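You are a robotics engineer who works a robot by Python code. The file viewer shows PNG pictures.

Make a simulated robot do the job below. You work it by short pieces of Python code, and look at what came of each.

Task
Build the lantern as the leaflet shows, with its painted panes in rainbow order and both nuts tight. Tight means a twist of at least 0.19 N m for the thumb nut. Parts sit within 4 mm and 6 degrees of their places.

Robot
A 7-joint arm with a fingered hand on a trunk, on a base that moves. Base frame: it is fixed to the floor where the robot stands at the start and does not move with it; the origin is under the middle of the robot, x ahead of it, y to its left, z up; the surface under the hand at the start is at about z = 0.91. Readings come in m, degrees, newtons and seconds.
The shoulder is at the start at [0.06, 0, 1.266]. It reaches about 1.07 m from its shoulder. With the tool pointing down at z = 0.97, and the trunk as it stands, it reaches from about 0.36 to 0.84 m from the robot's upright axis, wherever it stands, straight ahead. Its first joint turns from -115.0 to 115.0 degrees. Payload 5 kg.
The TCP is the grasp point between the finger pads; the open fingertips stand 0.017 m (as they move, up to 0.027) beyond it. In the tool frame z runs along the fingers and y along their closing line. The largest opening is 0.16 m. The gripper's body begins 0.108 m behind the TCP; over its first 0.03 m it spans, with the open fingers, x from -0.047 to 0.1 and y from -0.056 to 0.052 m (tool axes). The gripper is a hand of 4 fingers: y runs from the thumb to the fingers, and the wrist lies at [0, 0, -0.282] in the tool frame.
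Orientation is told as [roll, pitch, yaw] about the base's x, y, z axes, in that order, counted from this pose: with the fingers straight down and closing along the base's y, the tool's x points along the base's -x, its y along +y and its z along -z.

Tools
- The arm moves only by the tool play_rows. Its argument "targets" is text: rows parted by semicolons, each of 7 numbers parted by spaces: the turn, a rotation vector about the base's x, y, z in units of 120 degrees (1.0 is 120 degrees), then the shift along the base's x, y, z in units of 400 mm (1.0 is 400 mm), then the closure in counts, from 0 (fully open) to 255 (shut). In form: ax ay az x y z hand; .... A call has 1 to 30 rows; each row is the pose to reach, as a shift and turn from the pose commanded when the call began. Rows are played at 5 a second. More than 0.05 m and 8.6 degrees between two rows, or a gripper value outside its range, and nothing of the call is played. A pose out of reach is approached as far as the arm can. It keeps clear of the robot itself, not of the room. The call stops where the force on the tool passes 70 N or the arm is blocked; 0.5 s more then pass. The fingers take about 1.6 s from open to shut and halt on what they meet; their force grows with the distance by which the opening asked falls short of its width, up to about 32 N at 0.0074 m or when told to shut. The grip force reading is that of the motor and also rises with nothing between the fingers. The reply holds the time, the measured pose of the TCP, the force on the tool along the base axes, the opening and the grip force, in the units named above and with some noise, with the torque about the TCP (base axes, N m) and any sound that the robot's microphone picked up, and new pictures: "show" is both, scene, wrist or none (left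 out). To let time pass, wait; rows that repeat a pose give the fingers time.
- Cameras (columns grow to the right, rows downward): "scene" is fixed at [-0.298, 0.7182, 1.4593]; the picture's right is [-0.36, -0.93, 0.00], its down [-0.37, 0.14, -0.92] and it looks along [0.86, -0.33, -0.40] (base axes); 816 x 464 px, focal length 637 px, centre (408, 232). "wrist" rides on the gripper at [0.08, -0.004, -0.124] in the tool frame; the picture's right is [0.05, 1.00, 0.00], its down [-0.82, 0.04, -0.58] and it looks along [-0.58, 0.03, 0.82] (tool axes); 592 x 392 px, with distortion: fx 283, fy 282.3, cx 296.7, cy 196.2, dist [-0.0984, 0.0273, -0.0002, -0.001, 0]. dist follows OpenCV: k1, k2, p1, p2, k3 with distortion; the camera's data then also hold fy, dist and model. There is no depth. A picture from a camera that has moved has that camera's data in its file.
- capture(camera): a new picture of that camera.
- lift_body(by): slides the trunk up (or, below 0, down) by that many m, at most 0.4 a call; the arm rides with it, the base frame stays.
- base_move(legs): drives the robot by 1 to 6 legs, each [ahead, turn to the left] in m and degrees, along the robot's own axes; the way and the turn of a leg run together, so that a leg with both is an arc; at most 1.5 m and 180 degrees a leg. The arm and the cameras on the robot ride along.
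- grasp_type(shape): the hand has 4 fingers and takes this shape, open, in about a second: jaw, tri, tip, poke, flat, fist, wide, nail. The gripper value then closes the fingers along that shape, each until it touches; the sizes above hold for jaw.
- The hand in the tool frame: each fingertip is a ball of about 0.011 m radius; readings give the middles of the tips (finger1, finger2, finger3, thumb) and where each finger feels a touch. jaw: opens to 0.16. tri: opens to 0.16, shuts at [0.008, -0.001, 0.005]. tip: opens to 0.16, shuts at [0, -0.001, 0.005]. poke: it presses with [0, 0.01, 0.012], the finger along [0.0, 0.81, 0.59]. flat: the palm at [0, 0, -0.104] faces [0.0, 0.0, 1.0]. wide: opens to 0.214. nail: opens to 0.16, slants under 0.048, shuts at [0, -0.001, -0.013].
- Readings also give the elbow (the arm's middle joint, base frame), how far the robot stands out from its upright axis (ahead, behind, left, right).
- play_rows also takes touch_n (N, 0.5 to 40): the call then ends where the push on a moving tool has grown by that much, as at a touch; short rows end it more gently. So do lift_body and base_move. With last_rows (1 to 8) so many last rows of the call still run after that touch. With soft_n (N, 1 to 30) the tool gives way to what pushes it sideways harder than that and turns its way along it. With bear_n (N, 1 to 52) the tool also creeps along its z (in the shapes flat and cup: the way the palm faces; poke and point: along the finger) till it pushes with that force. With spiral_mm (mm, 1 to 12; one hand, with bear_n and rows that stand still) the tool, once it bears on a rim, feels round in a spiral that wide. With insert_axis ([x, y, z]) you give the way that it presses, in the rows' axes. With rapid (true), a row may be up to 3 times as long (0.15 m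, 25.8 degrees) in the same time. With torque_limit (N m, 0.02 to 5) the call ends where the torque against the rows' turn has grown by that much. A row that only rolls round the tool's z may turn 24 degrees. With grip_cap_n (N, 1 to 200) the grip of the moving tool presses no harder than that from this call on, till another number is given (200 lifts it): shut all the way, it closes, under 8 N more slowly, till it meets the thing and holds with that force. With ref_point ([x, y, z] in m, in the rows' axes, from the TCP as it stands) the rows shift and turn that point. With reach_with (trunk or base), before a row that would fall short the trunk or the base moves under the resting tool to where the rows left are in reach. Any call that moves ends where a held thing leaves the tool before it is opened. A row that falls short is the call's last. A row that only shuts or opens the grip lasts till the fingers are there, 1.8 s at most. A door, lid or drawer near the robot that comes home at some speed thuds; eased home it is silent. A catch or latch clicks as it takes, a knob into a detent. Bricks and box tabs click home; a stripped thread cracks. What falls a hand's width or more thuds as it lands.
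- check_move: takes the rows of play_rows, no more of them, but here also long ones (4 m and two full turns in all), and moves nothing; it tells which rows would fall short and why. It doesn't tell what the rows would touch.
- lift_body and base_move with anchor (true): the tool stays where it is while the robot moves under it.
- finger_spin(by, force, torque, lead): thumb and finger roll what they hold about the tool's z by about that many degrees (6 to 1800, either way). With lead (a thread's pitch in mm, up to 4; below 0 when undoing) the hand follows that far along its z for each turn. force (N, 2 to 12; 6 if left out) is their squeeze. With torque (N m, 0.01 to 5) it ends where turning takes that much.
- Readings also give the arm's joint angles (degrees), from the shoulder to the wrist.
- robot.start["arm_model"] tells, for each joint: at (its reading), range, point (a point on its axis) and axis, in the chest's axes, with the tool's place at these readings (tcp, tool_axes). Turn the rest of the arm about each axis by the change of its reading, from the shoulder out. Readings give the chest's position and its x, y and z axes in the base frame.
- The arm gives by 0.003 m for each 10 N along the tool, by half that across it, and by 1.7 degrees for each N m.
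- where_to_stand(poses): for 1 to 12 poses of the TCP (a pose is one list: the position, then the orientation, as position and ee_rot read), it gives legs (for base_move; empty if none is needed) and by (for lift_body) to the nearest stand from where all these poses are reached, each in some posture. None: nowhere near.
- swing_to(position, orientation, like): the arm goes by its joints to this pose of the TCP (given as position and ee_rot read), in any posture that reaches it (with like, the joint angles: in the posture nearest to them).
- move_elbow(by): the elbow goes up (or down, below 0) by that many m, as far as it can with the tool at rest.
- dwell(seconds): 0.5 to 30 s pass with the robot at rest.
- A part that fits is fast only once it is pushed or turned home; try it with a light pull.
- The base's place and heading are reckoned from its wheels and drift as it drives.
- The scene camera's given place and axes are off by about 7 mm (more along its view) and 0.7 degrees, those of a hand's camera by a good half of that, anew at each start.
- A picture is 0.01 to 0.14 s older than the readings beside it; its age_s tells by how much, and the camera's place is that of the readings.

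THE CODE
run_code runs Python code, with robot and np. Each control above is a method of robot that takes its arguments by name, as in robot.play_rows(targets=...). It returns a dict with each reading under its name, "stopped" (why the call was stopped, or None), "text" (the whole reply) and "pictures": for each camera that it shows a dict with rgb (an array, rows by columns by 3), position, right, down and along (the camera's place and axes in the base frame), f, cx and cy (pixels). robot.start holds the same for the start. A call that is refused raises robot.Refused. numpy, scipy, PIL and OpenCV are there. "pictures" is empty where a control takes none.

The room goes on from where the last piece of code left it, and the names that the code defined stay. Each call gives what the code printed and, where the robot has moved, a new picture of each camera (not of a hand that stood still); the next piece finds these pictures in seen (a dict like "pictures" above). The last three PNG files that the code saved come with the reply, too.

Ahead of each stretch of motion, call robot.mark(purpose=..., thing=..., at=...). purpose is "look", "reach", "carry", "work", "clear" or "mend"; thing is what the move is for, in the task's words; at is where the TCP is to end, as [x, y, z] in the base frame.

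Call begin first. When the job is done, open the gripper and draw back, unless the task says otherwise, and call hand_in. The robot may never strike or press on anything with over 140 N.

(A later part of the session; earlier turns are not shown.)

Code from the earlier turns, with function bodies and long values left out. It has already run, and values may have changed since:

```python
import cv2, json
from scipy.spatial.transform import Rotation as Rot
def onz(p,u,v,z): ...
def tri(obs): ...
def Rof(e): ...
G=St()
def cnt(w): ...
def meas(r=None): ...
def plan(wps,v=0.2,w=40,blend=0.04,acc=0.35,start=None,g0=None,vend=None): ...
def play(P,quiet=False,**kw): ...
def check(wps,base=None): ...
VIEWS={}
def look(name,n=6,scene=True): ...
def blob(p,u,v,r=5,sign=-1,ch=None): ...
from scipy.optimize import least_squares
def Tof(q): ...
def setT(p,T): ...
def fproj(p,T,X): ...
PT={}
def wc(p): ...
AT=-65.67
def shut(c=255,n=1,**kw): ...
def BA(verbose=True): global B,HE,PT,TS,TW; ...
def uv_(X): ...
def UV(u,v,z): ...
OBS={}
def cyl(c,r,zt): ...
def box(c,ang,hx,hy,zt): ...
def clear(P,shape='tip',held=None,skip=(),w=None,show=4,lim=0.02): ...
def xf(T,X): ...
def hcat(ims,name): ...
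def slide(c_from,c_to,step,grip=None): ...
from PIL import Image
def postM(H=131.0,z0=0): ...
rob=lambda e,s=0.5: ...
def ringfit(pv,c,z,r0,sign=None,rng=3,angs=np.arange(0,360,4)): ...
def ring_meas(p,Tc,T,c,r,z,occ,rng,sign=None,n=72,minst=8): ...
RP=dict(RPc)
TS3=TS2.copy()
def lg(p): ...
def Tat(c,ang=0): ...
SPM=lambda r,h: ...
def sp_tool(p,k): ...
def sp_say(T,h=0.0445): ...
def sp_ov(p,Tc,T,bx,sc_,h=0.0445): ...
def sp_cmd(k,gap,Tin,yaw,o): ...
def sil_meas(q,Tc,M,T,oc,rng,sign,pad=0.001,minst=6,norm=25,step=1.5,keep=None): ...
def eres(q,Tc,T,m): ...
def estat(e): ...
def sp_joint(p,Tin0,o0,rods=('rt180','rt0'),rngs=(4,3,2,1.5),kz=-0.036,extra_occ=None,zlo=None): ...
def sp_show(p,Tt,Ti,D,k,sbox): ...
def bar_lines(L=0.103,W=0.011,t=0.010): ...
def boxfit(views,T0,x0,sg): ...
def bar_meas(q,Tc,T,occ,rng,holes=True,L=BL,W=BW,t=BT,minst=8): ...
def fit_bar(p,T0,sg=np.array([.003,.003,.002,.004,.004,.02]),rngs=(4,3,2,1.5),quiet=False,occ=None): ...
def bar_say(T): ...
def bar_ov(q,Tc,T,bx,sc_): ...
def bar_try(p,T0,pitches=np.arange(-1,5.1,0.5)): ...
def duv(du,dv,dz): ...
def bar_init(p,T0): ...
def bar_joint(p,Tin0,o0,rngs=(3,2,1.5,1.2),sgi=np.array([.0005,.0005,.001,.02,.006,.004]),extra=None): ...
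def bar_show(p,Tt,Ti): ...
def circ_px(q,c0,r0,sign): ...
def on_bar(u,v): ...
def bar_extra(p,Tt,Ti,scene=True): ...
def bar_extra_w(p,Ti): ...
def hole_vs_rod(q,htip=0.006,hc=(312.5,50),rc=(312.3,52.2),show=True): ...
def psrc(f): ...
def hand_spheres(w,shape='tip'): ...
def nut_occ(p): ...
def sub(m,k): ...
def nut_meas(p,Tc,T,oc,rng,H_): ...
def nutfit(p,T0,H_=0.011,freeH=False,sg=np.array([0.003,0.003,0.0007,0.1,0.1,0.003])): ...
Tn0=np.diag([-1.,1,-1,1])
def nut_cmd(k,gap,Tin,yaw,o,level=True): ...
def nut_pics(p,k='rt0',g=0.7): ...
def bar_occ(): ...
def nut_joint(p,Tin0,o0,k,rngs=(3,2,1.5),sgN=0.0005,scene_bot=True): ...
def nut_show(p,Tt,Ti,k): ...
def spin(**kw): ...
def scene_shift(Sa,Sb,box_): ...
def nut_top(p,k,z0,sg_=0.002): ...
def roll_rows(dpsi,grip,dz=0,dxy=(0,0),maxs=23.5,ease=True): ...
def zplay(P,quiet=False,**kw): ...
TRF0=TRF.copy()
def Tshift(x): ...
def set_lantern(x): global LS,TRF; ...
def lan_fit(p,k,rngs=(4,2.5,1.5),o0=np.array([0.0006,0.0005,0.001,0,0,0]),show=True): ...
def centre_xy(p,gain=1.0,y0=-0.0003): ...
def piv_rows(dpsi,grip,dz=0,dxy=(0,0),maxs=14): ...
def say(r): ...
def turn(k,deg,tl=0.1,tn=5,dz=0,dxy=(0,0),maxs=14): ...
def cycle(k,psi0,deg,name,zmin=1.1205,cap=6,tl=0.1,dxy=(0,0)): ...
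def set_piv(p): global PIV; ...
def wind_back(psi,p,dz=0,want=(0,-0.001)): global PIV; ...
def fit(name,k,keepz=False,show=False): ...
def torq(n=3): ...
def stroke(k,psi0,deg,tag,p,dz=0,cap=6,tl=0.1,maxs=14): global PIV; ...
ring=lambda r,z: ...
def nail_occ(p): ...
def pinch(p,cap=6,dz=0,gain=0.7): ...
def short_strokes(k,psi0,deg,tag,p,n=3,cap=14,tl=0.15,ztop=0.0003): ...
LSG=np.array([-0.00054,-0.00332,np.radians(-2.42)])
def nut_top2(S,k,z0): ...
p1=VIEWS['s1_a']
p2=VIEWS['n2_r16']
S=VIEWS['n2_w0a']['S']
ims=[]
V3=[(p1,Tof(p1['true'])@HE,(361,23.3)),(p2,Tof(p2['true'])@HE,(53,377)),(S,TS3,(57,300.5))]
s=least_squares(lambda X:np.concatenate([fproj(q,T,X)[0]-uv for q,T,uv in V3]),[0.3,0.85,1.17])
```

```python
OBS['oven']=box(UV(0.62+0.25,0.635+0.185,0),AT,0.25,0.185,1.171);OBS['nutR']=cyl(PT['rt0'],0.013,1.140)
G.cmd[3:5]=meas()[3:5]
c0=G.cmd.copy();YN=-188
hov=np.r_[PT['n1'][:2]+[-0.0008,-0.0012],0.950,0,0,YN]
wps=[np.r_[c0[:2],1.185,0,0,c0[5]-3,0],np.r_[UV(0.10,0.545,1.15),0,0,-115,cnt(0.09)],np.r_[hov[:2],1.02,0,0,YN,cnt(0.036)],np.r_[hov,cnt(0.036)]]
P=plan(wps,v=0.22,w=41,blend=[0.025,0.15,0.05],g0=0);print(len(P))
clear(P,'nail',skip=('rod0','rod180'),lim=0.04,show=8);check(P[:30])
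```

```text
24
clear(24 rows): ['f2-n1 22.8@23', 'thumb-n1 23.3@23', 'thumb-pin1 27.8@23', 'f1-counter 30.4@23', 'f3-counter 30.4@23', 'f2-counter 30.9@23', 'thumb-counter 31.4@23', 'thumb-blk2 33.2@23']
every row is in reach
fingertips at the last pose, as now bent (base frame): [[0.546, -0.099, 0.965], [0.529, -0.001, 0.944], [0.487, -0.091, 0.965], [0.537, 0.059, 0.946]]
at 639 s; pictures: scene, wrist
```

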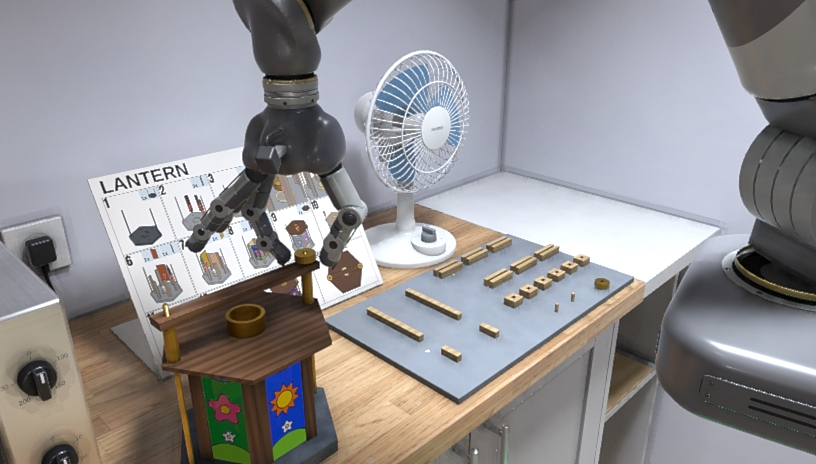

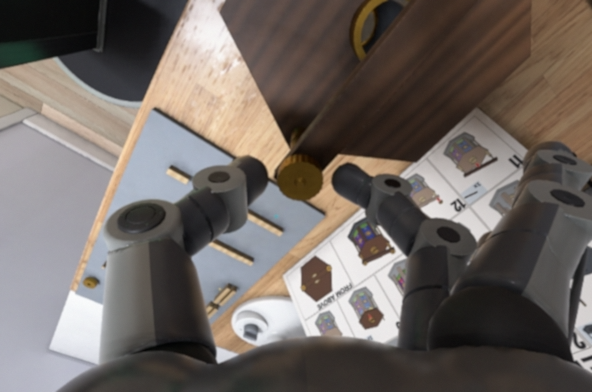

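```python
robot.mark(purpose='clear',thing='thumb nut',at=[float(c0[0]),float(c0[1]),1.185])
r=robot.grasp_type(shape='nail');G.last=r;G.grip=0;say(r)
robot.mark(purpose='reach',thing='thumb nut',at=[float(PT['n1'][0]),float(PT['n1'][1]),0.920])
r=play(P)
p=look('n1_h');pv=wc(p);Tt=Tof(p['tcp'])
u0=fproj(p,Tt@HE,PT['n1'])[0];uv=blob(p,*u0,5);Xn=onz(pv,uv[0],uv[1],0.9356);print(u0,uv,Xn,((np.linalg.inv(Tt)@np.r_[Xn,1])[:3]*1e3).round(2),ringfit(pv,Xn,0.9356,0.013))
Image.fromarray(cv2.resize(p['rgb'].astype(np.uint8),None,fx=2,fy=2,interpolation=cv2.INTER_CUBIC)).save('a.png')
S=p['S'];a=S['rgb'][230:420,135:350].astype(np.uint8);Image.fromarray(cv2.resize(a,None,fx=5,fy=5,interpolation=cv2.INTER_CUBIC)).save('b.png')
def lift_state(S,ref='n2_u1a'):
    print([(nm,[round(float(v),2) for v in scene_shift(VIEWS[ref]['S'],S,bx_)[0]]) for nm,bx_ in(('roofL',(158,352,190,378)),('chim',(222,302,270,340)),('roofR',(300,290,335,350)),('flower',(205,390,245,445)),('sun',(268,380,302,435)),('baseR',(310,410,342,456)))])
lift_state(S)
```

```text
t 639.6 pos [0.414, 0.5781, 1.1364] rot [-0.7, -0.1, -32.4] F [-0.4, -1.7, -0.8] Mz [0.01, 0.01, 0.01] w 0.1595 gf 0.0 q [-45.6, 27.2, -32.8, 99.7, -2.3, 69.0, -33.3]  
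time 644.9 | position [0.5331, 0.0286, 0.9503] | ee_rot [-0.2, 0.0, 172.2] | force [-0.7, 1.1, 0.7] | torque [0.02, -0.01, 0.0] | grip_width 0.034 | finger_force 0.1 | stop None
    fingertips: [[0.0304, 0.1192, -0.0095], [-0.0004, 0.026, -0.0132], [-0.0296, 0.1173, -0.0084], [0.0004, -0.0288, -0.0153]]
    joint angles: [8.9, 42.9, -47.7, 124.8, 44.7, 43.6, 25.4]
    joints allow a turn about the tool's z of: [180.0, -290.0]
    meas-cmd [ 0.24 -1.1   0.3  -0.2   0.    0.2 ]
[294.94183819 169.58538165] (np.float64(295.29), np.float64(171.28)) [0.53243022 0.03079274 0.9356    ] [-0.96 -2.03 14.71] (array([0.53241589, 0.0310449 , 0.01311402]), np.int64(90), np.float64(0.09055269217882189))
[('roofL', [-0.22, -1.51]), ('chim', [-0.24, -0.91]), ('roofR', [-0.4, -0.02]), ('flower', [-0.02, 0.02]), ('sun', [-0.01, 0.01]), ('baseR', [-0.01, -0.22])]
at 645 s; pictures: scene, wrist, a.png, b.png
```

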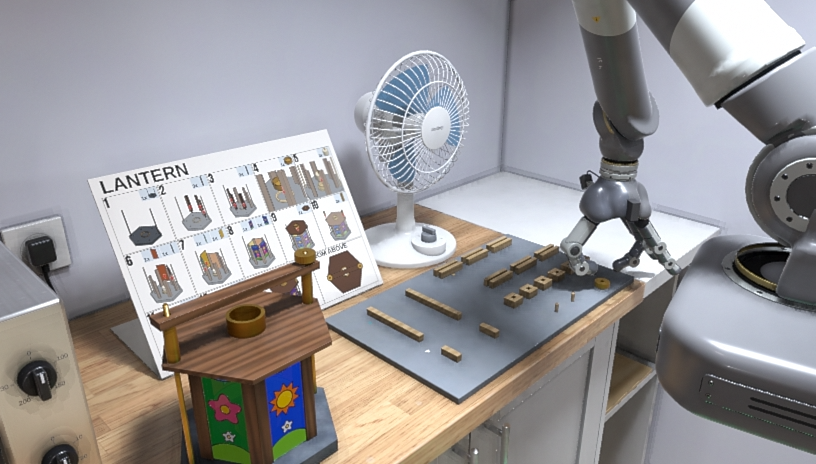

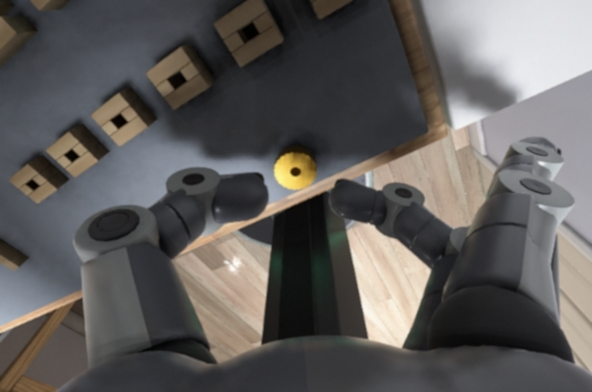

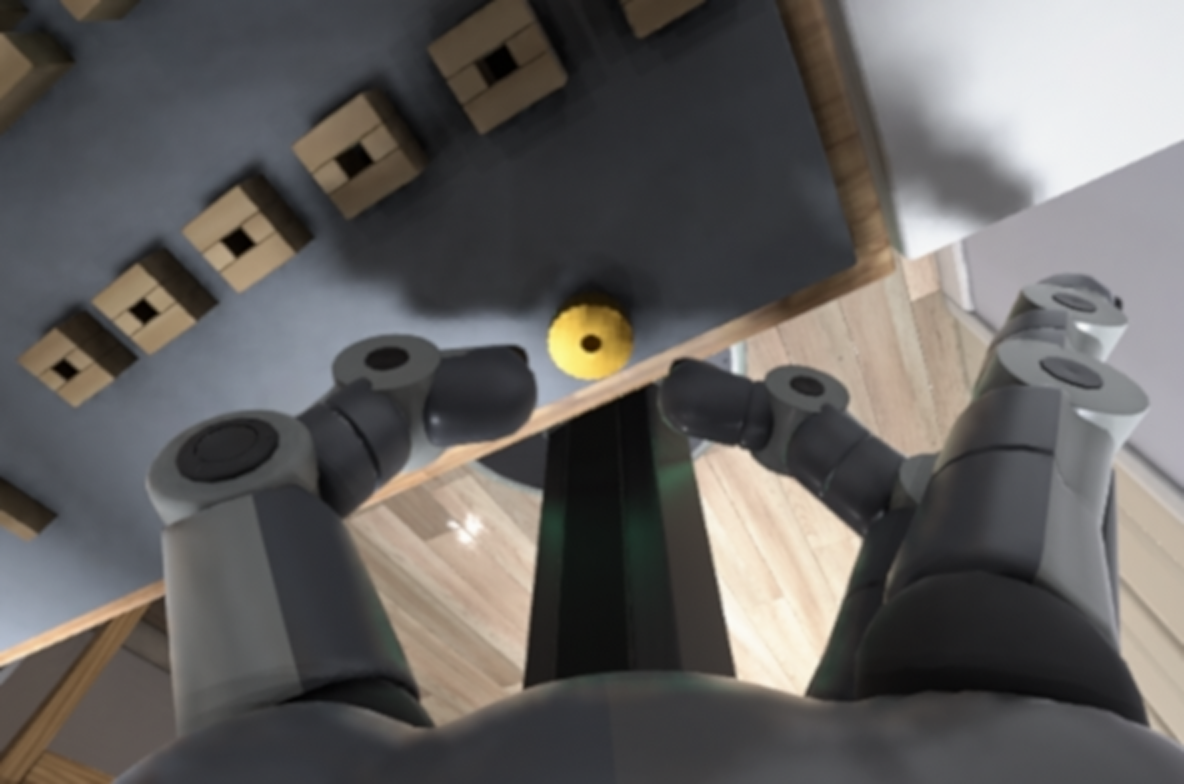

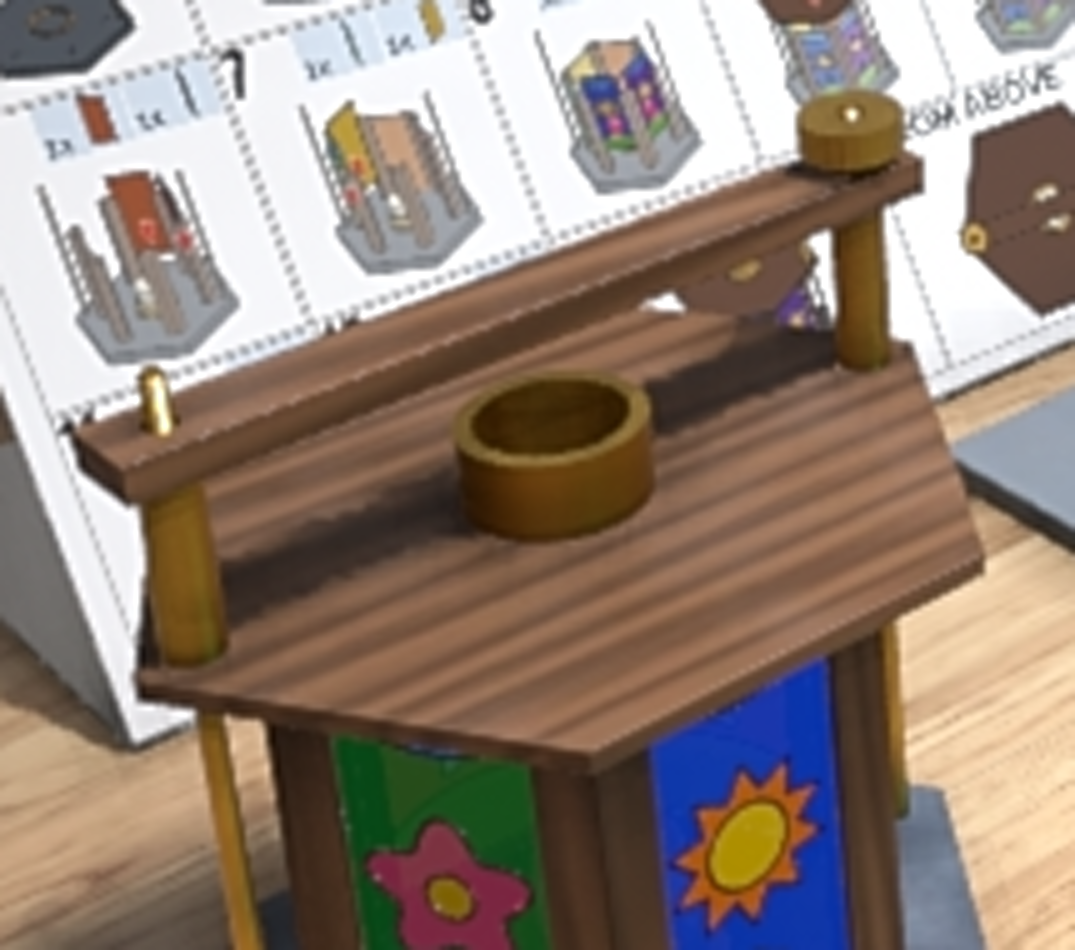

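```python
d=Rof([0,0,YN])@np.array([-0.0007,-0.0009,0]);q=G.cmd.copy();q[:2]+=d[:2]
P=plan([np.r_[q[:2],0.940,q[3:]],np.r_[q[:2],0.9262,q[3:]]],v=0.06,blend=0.008)
r=play(P,quiet=True)
r=play(slide(G.cmd,np.r_[q[:2],0.9198,q[3:]],0.003),touch_n=3.0)
p=look('n1_at');pv=wc(p);Tt=Tof(p['tcp'])
u0=fproj(p,Tt@HE,Xn)[0];uv=blob(p,*u0,5);X=onz(pv,uv[0],uv[1],0.9356);print(u0,uv,X,((np.linalg.inv(Tt)@np.r_[X,1])[:3]*1e3).round(2))
a=p['rgb'][150:250,220:380].astype(np.uint8);Image.fromarray(cv2.resize((255*(a/255.)**0.6).astype(np.uint8),None,fx=8,fy=8,interpolation=cv2.INTER_CUBIC)).save('a.png')
```

```text
time 647.3 | position [0.5328, 0.0284, 0.9212] | ee_rot [-0.1, 0.0, 172.3] | force [0.5, 0.6, 1.3] | torque [0.0, -0.02, 0.02] | grip_width 0.0358 | finger_force 0.0 | stop stopped in row 3: the force on the tool changed by as much as was asked; the commanded pose now lies on the row's line, as far along as the tool got
    fingertips: [[0.0291, 0.1253, -0.0146], [-0.0001, 0.0269, -0.012], [-0.0305, 0.125, -0.015], [-0.0002, -0.0314, -0.0143]]
    touch: [-, [-0.0016, 0.0226, -0.0004], -, [0.0004, -0.03, -0.0009]]
    joint angles: [11.6, 45.8, -43.7, 124.3, 50.0, 40.5, 22.9]
    joints allow a turn about the tool's z of: [180.0, -290.0]
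    stopped in row 3: the force on the tool changed by as much as was asked; the commanded pose now lies on the row's line, as far along as the tool got
    meas-cmd [0. 0. 0. 0. 0. 0.]
[294.5959631  198.30274669] (np.float64(298.21), np.float64(198.58)) [0.53210119 0.02891035 0.9356    ] [ -0.76  -0.44 -14.4 ]
at 647 s; pictures: scene, wrist, a.png
```

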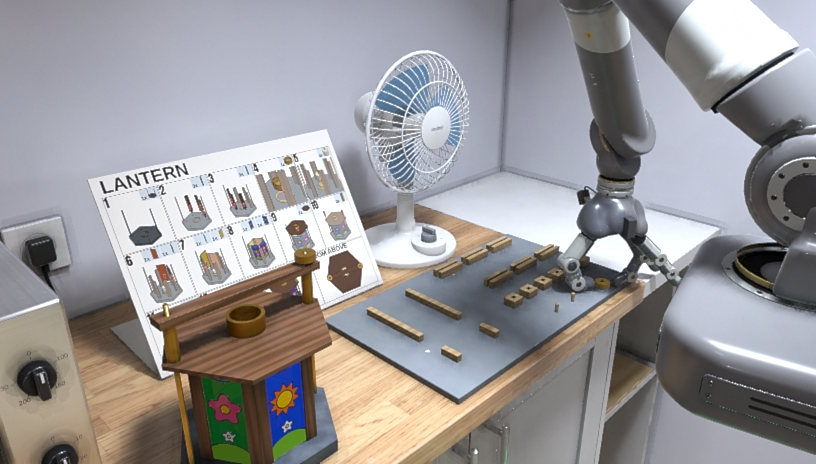

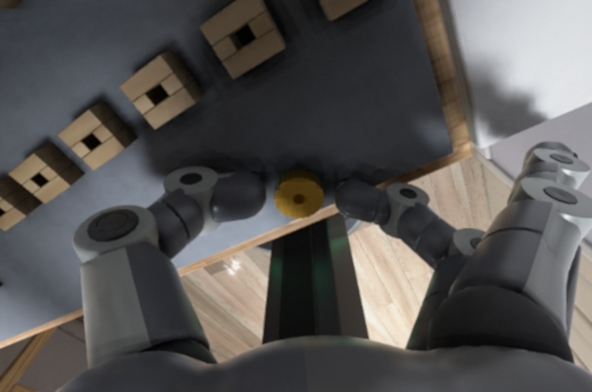

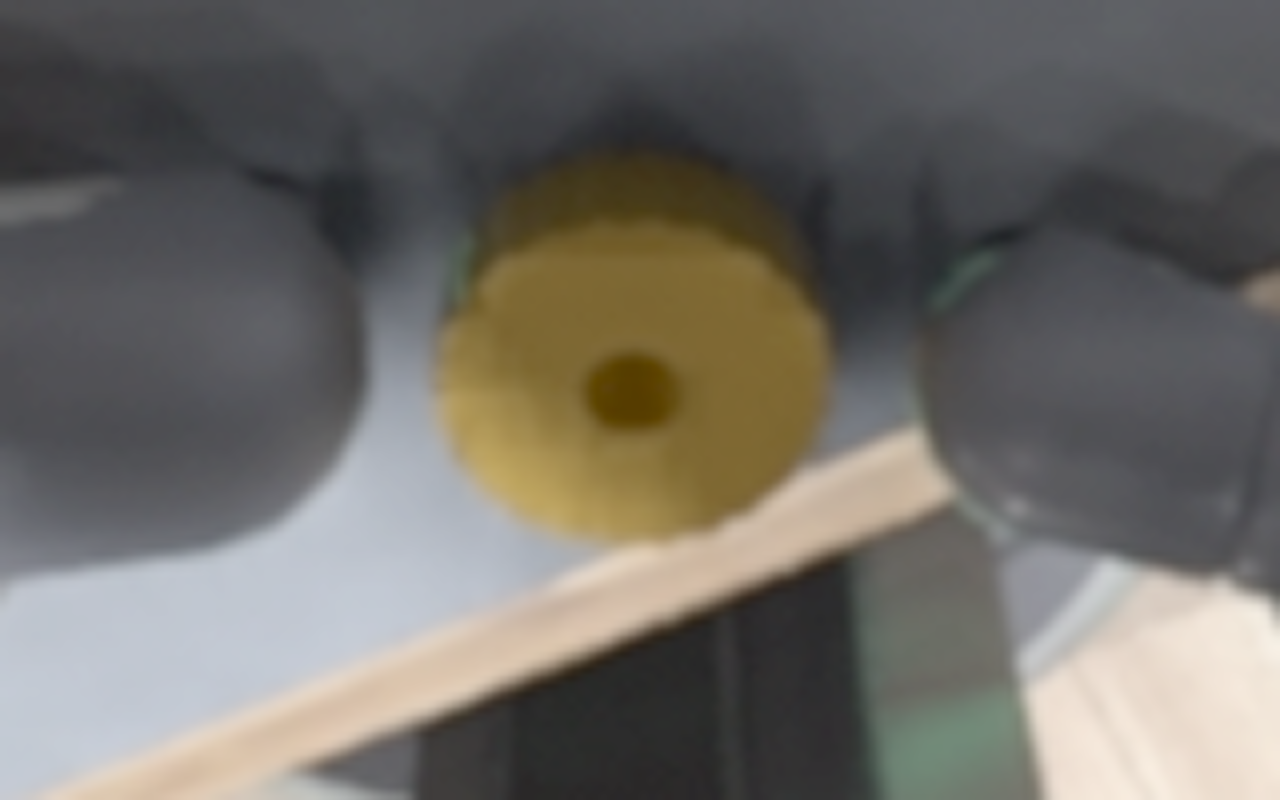

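```python
r=shut(255,4,grip_cap_n=5,bear_n=3);G.cmd=meas()
if r['finger_force']>3.5 and 0.018<r['grip_width']<0.024:
    robot.mark(purpose='carry',thing='thumb nut',at=[float(PT['rt180'][0]),float(PT['rt180'][1]),1.125])
    c0=G.cmd.copy();r=play([np.r_[c0[:2],c0[2]+d,c0[3:],255] for d in(0.003,0.009,0.017,0.022)])
p=look('n1_up')
a=p['rgb'][150:250,220:380].astype(np.uint8);Image.fromarray(cv2.resize((255*(a/255.)**0.6).astype(np.uint8),None,fx=8,fy=8,interpolation=cv2.INTER_CUBIC)).save('a.png')
TinN=nutfit(p,Tn0,H_=0.0087)
```

```text
time 649.0 | position [0.5325, 0.0291, 0.9191] | ee_rot [-0.2, 0.1, 172.3] | force [-0.3, 0.9, 2.5] | torque [-0.02, -0.02, -0.02] | grip_width 0.0204 | finger_force 4.7 | stop None
    mean force: [0.25, 0.16, 2.14]
    fingertips: [[0.0304, 0.1093, -0.0024], [-0.001, 0.0192, -0.0117], [-0.0295, 0.1084, -0.0024], [0.0007, -0.0251, -0.0146]]
    touch: [-, [0.0001, 0.0128, -0.0088], -, [0.0011, -0.0167, -0.0117]]
    joint angles: [11.8, 45.9, -43.6, 124.3, 50.2, 40.4, 22.8]
    joints allow a turn about the tool's z of: [180.0, -290.0]
    meas-cmd [-0.3  0.7 -2.1 -0.1  0.1  0. ]
time 650.2 | position [0.5331, 0.0296, 0.9422] | ee_rot [-0.1, 0.1, 172.2] | force [0.2, 0.6, -1.0] | torque [0.0, -0.03, 0.0] | grip_width 0.0202 | finger_force 5.6 | stop None
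    fingertips: [[0.0299, 0.1004, 0.002], [-0.001, 0.0192, -0.0117], [-0.0299, 0.0999, 0.002], [0.0002, -0.024, -0.0135]]
    touch: [-, [-0.0007, 0.0104, -0.0121], -, [0.0016, -0.0144, -0.0139]]
    joint angles: [9.7, 43.6, -46.3, 124.8, 46.3, 42.4, 24.8]
    joints allow a turn about the tool's z of: [180.0, -290.0]
    meas-cmd [ 0.6  0.5  1.1  0.1  0.  -0.1]
nut top [ -0.49  -1.06 -15.44] axis [ 1.5  -0.15] H 8.7 {'top': (41, 0.06, 0.17), 'hole': (32, -0.06, 0.09), 'bot': (23, -0.06, 0.12)}
at 650 s; pictures: scene, wrist, a.png
```

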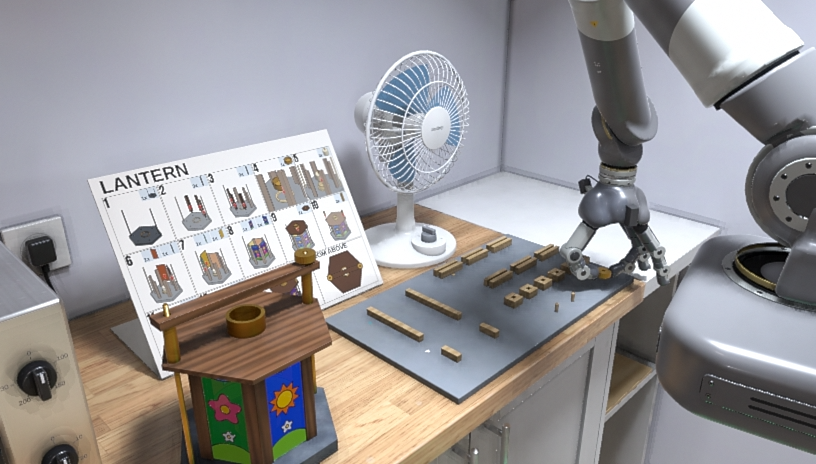

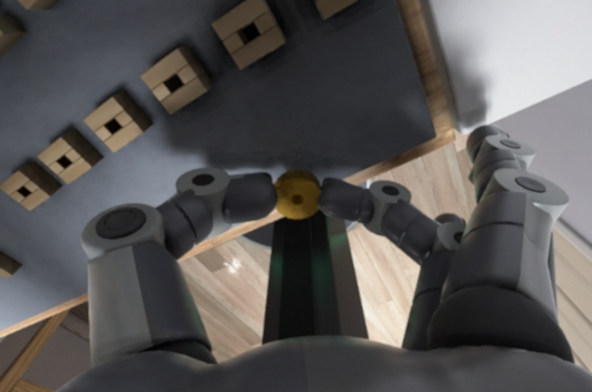

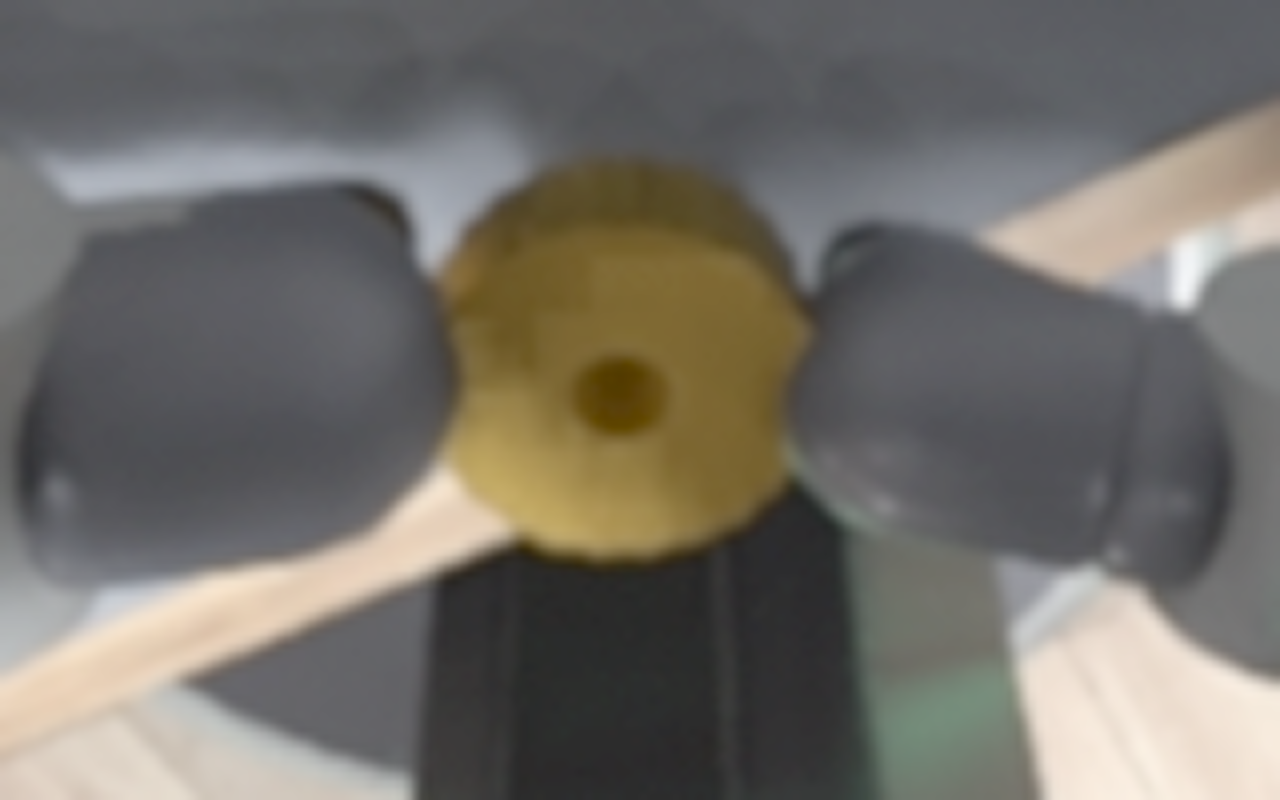

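```python
HN=0.014;YL_=-54
def roof_tilt(th):
    T=np.eye(4);T[:3,:3]=Rot.from_euler('y',th,degrees=True).as_matrix();c=np.array([0.0774,0,-0.005]);T[:3,3]=c-T[:3,:3]@c;return T
TRF00=TRF0.copy();TRF0=TRF00@roof_tilt(0.58);set_lantern(LSG);ZBT=1.125
hov=nut_cmd('rt180',0.006,TinN,YL_,np.array([0.0010,0.0008,0.0010,0,0,0]),level=False);print(hov)
wps=[np.r_[UV(-0.18,0.515,1.01),0,0,-184],np.r_[UV(0.25,0.575,1.195),0,0,-85],np.r_[hov[:2],1.19,0,0,YL_],hov]
P=plan(wps,v=0.21,w=38,blend=[0.05,0.08,0.03],acc=0.3)
OBS.pop('n1',None);clear(P,'nail',w=0.02,skip=('rod0','rod180'),lim=0.05,show=8);print(len(P))
r=play(P)
p=look('n1_a');nut_pics(p,'rt180');print(r['elbow'])
Tt,Ti,D=nut_joint(p,TinN,np.array([0.0008,0.0006,0.001,0,0,0]),'rt180',scene_bot=False);nut_show(p,Tt,Ti,'rt180')
```

```text
[  0.33820704   0.74149476   1.14305955   0.           0.
 -54.        ]
clear(26 rows): ['f1-oven 18.4@24', 'f2-bar 21.1@25', 'thumb-bar 22.9@25', 'f3-counter 26.5@0', 'f1-counter 26.6@0', 'f2-counter 27.4@0', 'thumb-counter 28.1@0', 'thumb-pin1 29.0@0']
26
time 655.8 | position [0.3398, 0.7412, 1.1435] | ee_rot [0.1, -0.1, -53.9] | force [-1.0, -0.4, -0.7] | torque [-0.01, 0.0, 0.0] | grip_width 0.02 | finger_force 5.3 | stop None
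    fingertips: [[0.0299, 0.1004, 0.002], [-0.001, 0.0192, -0.0117], [-0.0299, 0.0999, 0.002], [0.0002, -0.024, -0.0135]]
    touch: [-, [-0.001, 0.0108, -0.0125], -, [0.0003, -0.0141, -0.0141]]
    joint angles: [-50.7, 41.7, -28.3, 74.2, -3.7, 81.6, -1.5]
    joints allow a turn about the tool's z of: [250.0, -190.0]
    meas-cmd [ 1.59 -0.29  0.44  0.1  -0.1   0.1 ]
[0.1458, 0.4118, 1.532]
true-tcp [ 0.37  0.84  0.28  0.02 -0.02  0.04] roof [-0.07 -0.24 -0.16] {'n_top': (36, 0.11, 0.14), 'n_hole': (32, 0.03, 0.05), 'rod': (13, 0.14, 0.18), 'e0': (2, -0.17, 0.17), 'e1': (12, -0.06, 0.07), 'e2': (27, -0.02, 0.25), 'e3': (46, 0.07, 0.19), 'e4': (3, 0.45, 0.45), 'e5': (15, -0.0, 0.08), 'ro': (21, 0.07, 0.09), 'ri': (13, -0.02, 0.04), 'hs': array([-0.04,  0.02])}
 nut in tool [ -0.46  -0.99 -15.26] [ 0.87 -0.01]
 bottom-tip xyz [ 0.82 -0.03 10.54] left,away [-0.36  0.74] tilt [-0.69  0.72] top z 1.159
at 656 s; pictures: scene, wrist, a.png, b.png, c.png
```

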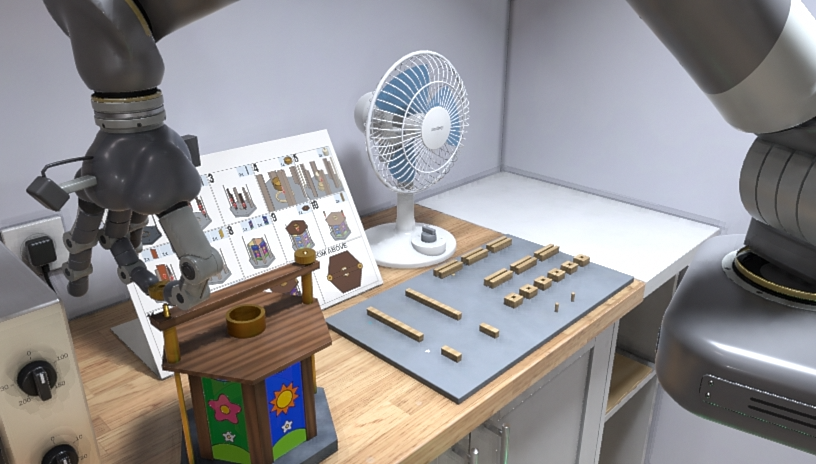

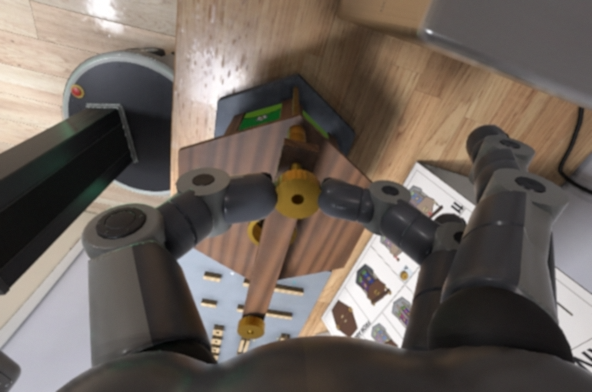

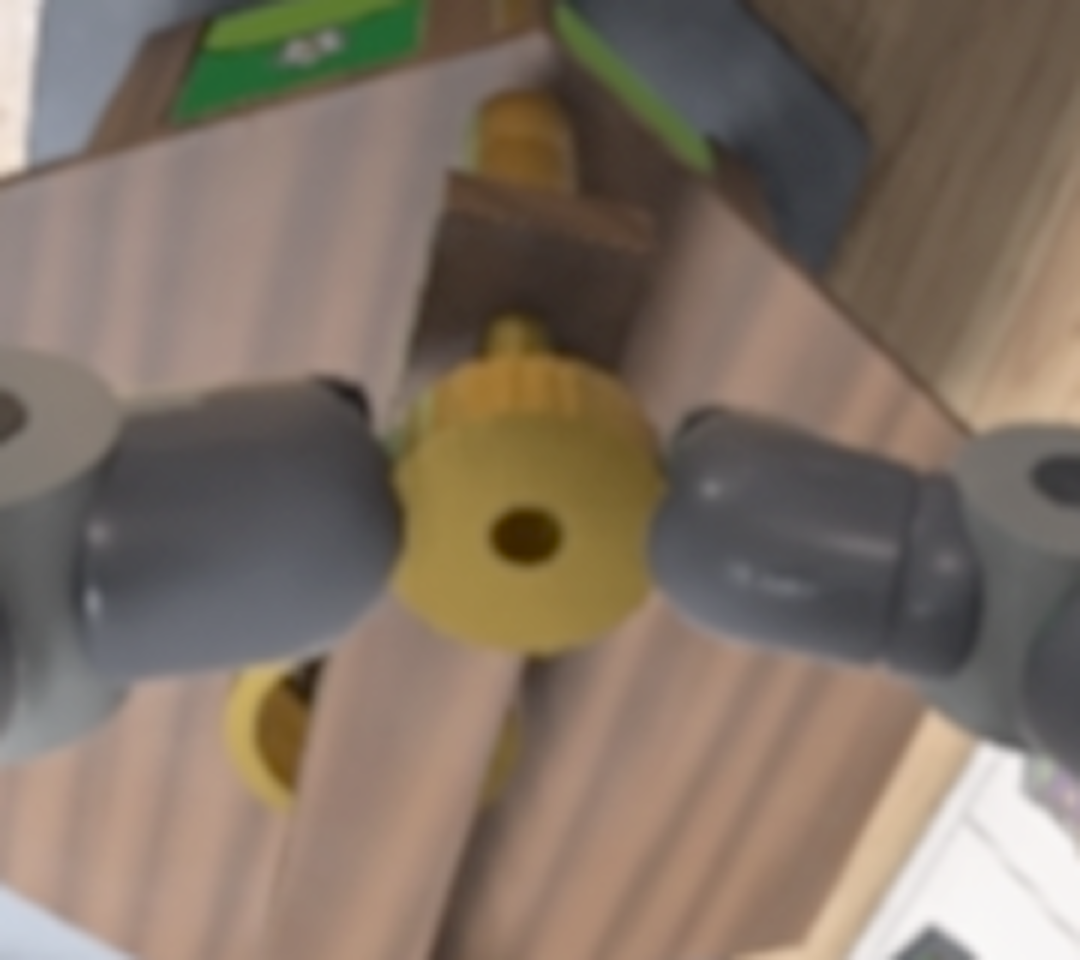

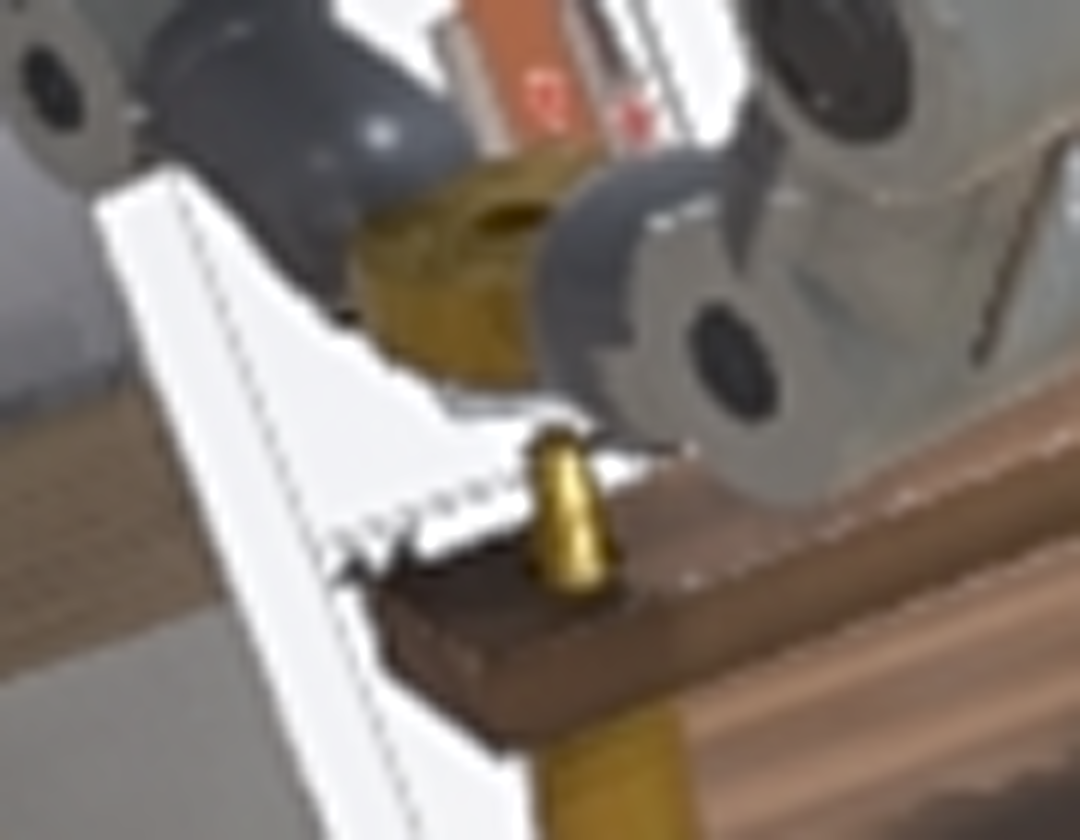

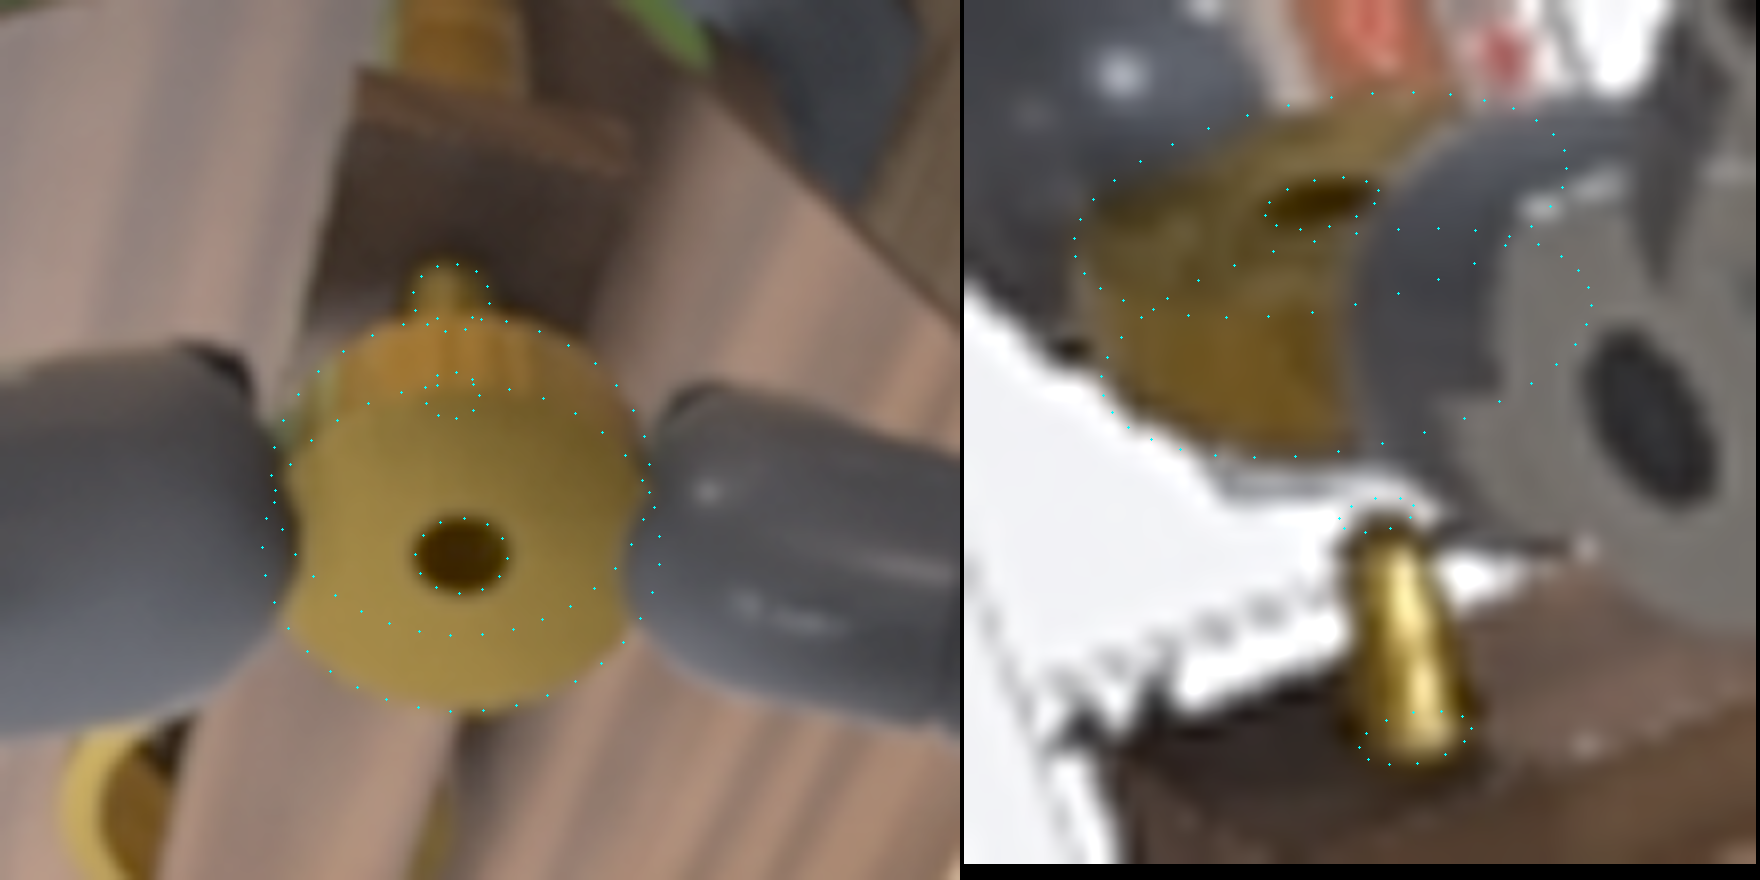

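```python
q1=G.cmd.copy();q1[0]-=0.0004;q1[2]-=0.003;q2=q1.copy();q2[2]=G.cmd[2]-0.0195
r=play([np.r_[q1,255]]+slide(q1,q2,0.0017),touch_n=2.5)
p=look('n1_b');nut_pics(p,'rt180')
Tt,Ti,D=nut_joint(p,TinN,VIEWS['n1_a']['true']-VIEWS['n1_a']['tcp'],'rt180',scene_bot=False,sgN=0.001);nut_show(p,Tt,Ti,'rt180')
```

```text
time 658.3 | position [0.3393, 0.7409, 1.125] | ee_rot [0.1, 0.0, -53.9] | force [2.1, 0.4, 0.4] | torque [0.0, 0.03, -0.02] | grip_width 0.0193 | finger_force 4.8 | stop None
    fingertips: [[0.0299, 0.1004, 0.002], [-0.001, 0.0192, -0.0117], [-0.0299, 0.0999, 0.002], [-0.0003, -0.0245, -0.0141]]
    touch: [-, [-0.001, 0.0089, -0.0117], -, [0.0011, -0.013, -0.0139]]
    joint angles: [-50.7, 42.5, -27.8, 75.3, -2.5, 79.0, -0.7]
    joints allow a turn about the tool's z of: [240.0, -190.0]
    meas-cmd [ 1.49 -0.59  1.44  0.1   0.    0.1 ]
true-tcp [-0.05  1.12  1.37  0.04 -0.    0.08] roof [ 0.29 -0.06 -0.46] {'n_top': (37, 0.11, 0.17), 'n_hole': (32, -0.25, 0.25), 'e1': (14, -0.07, 0.07), 'e2': (23, 0.36, 0.37), 'e3': (47, -0.1, 0.19), 'ro': (21, 0.0, 0.08), 'ri': (17, -0.03, 0.07), 'hs': array([-0.1 ,  0.05])}
 nut in tool [ -0.66  -1.17 -15.01] [ 1.39 -0.18]
 bottom-tip xyz [-0.05 -0.38 -7.12] left,away [-0.32 -0.2 ] tilt [-1.08  0.93] top z 1.1414
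at 659 s; pictures: scene, wrist, a.png, b.png, c.png
```

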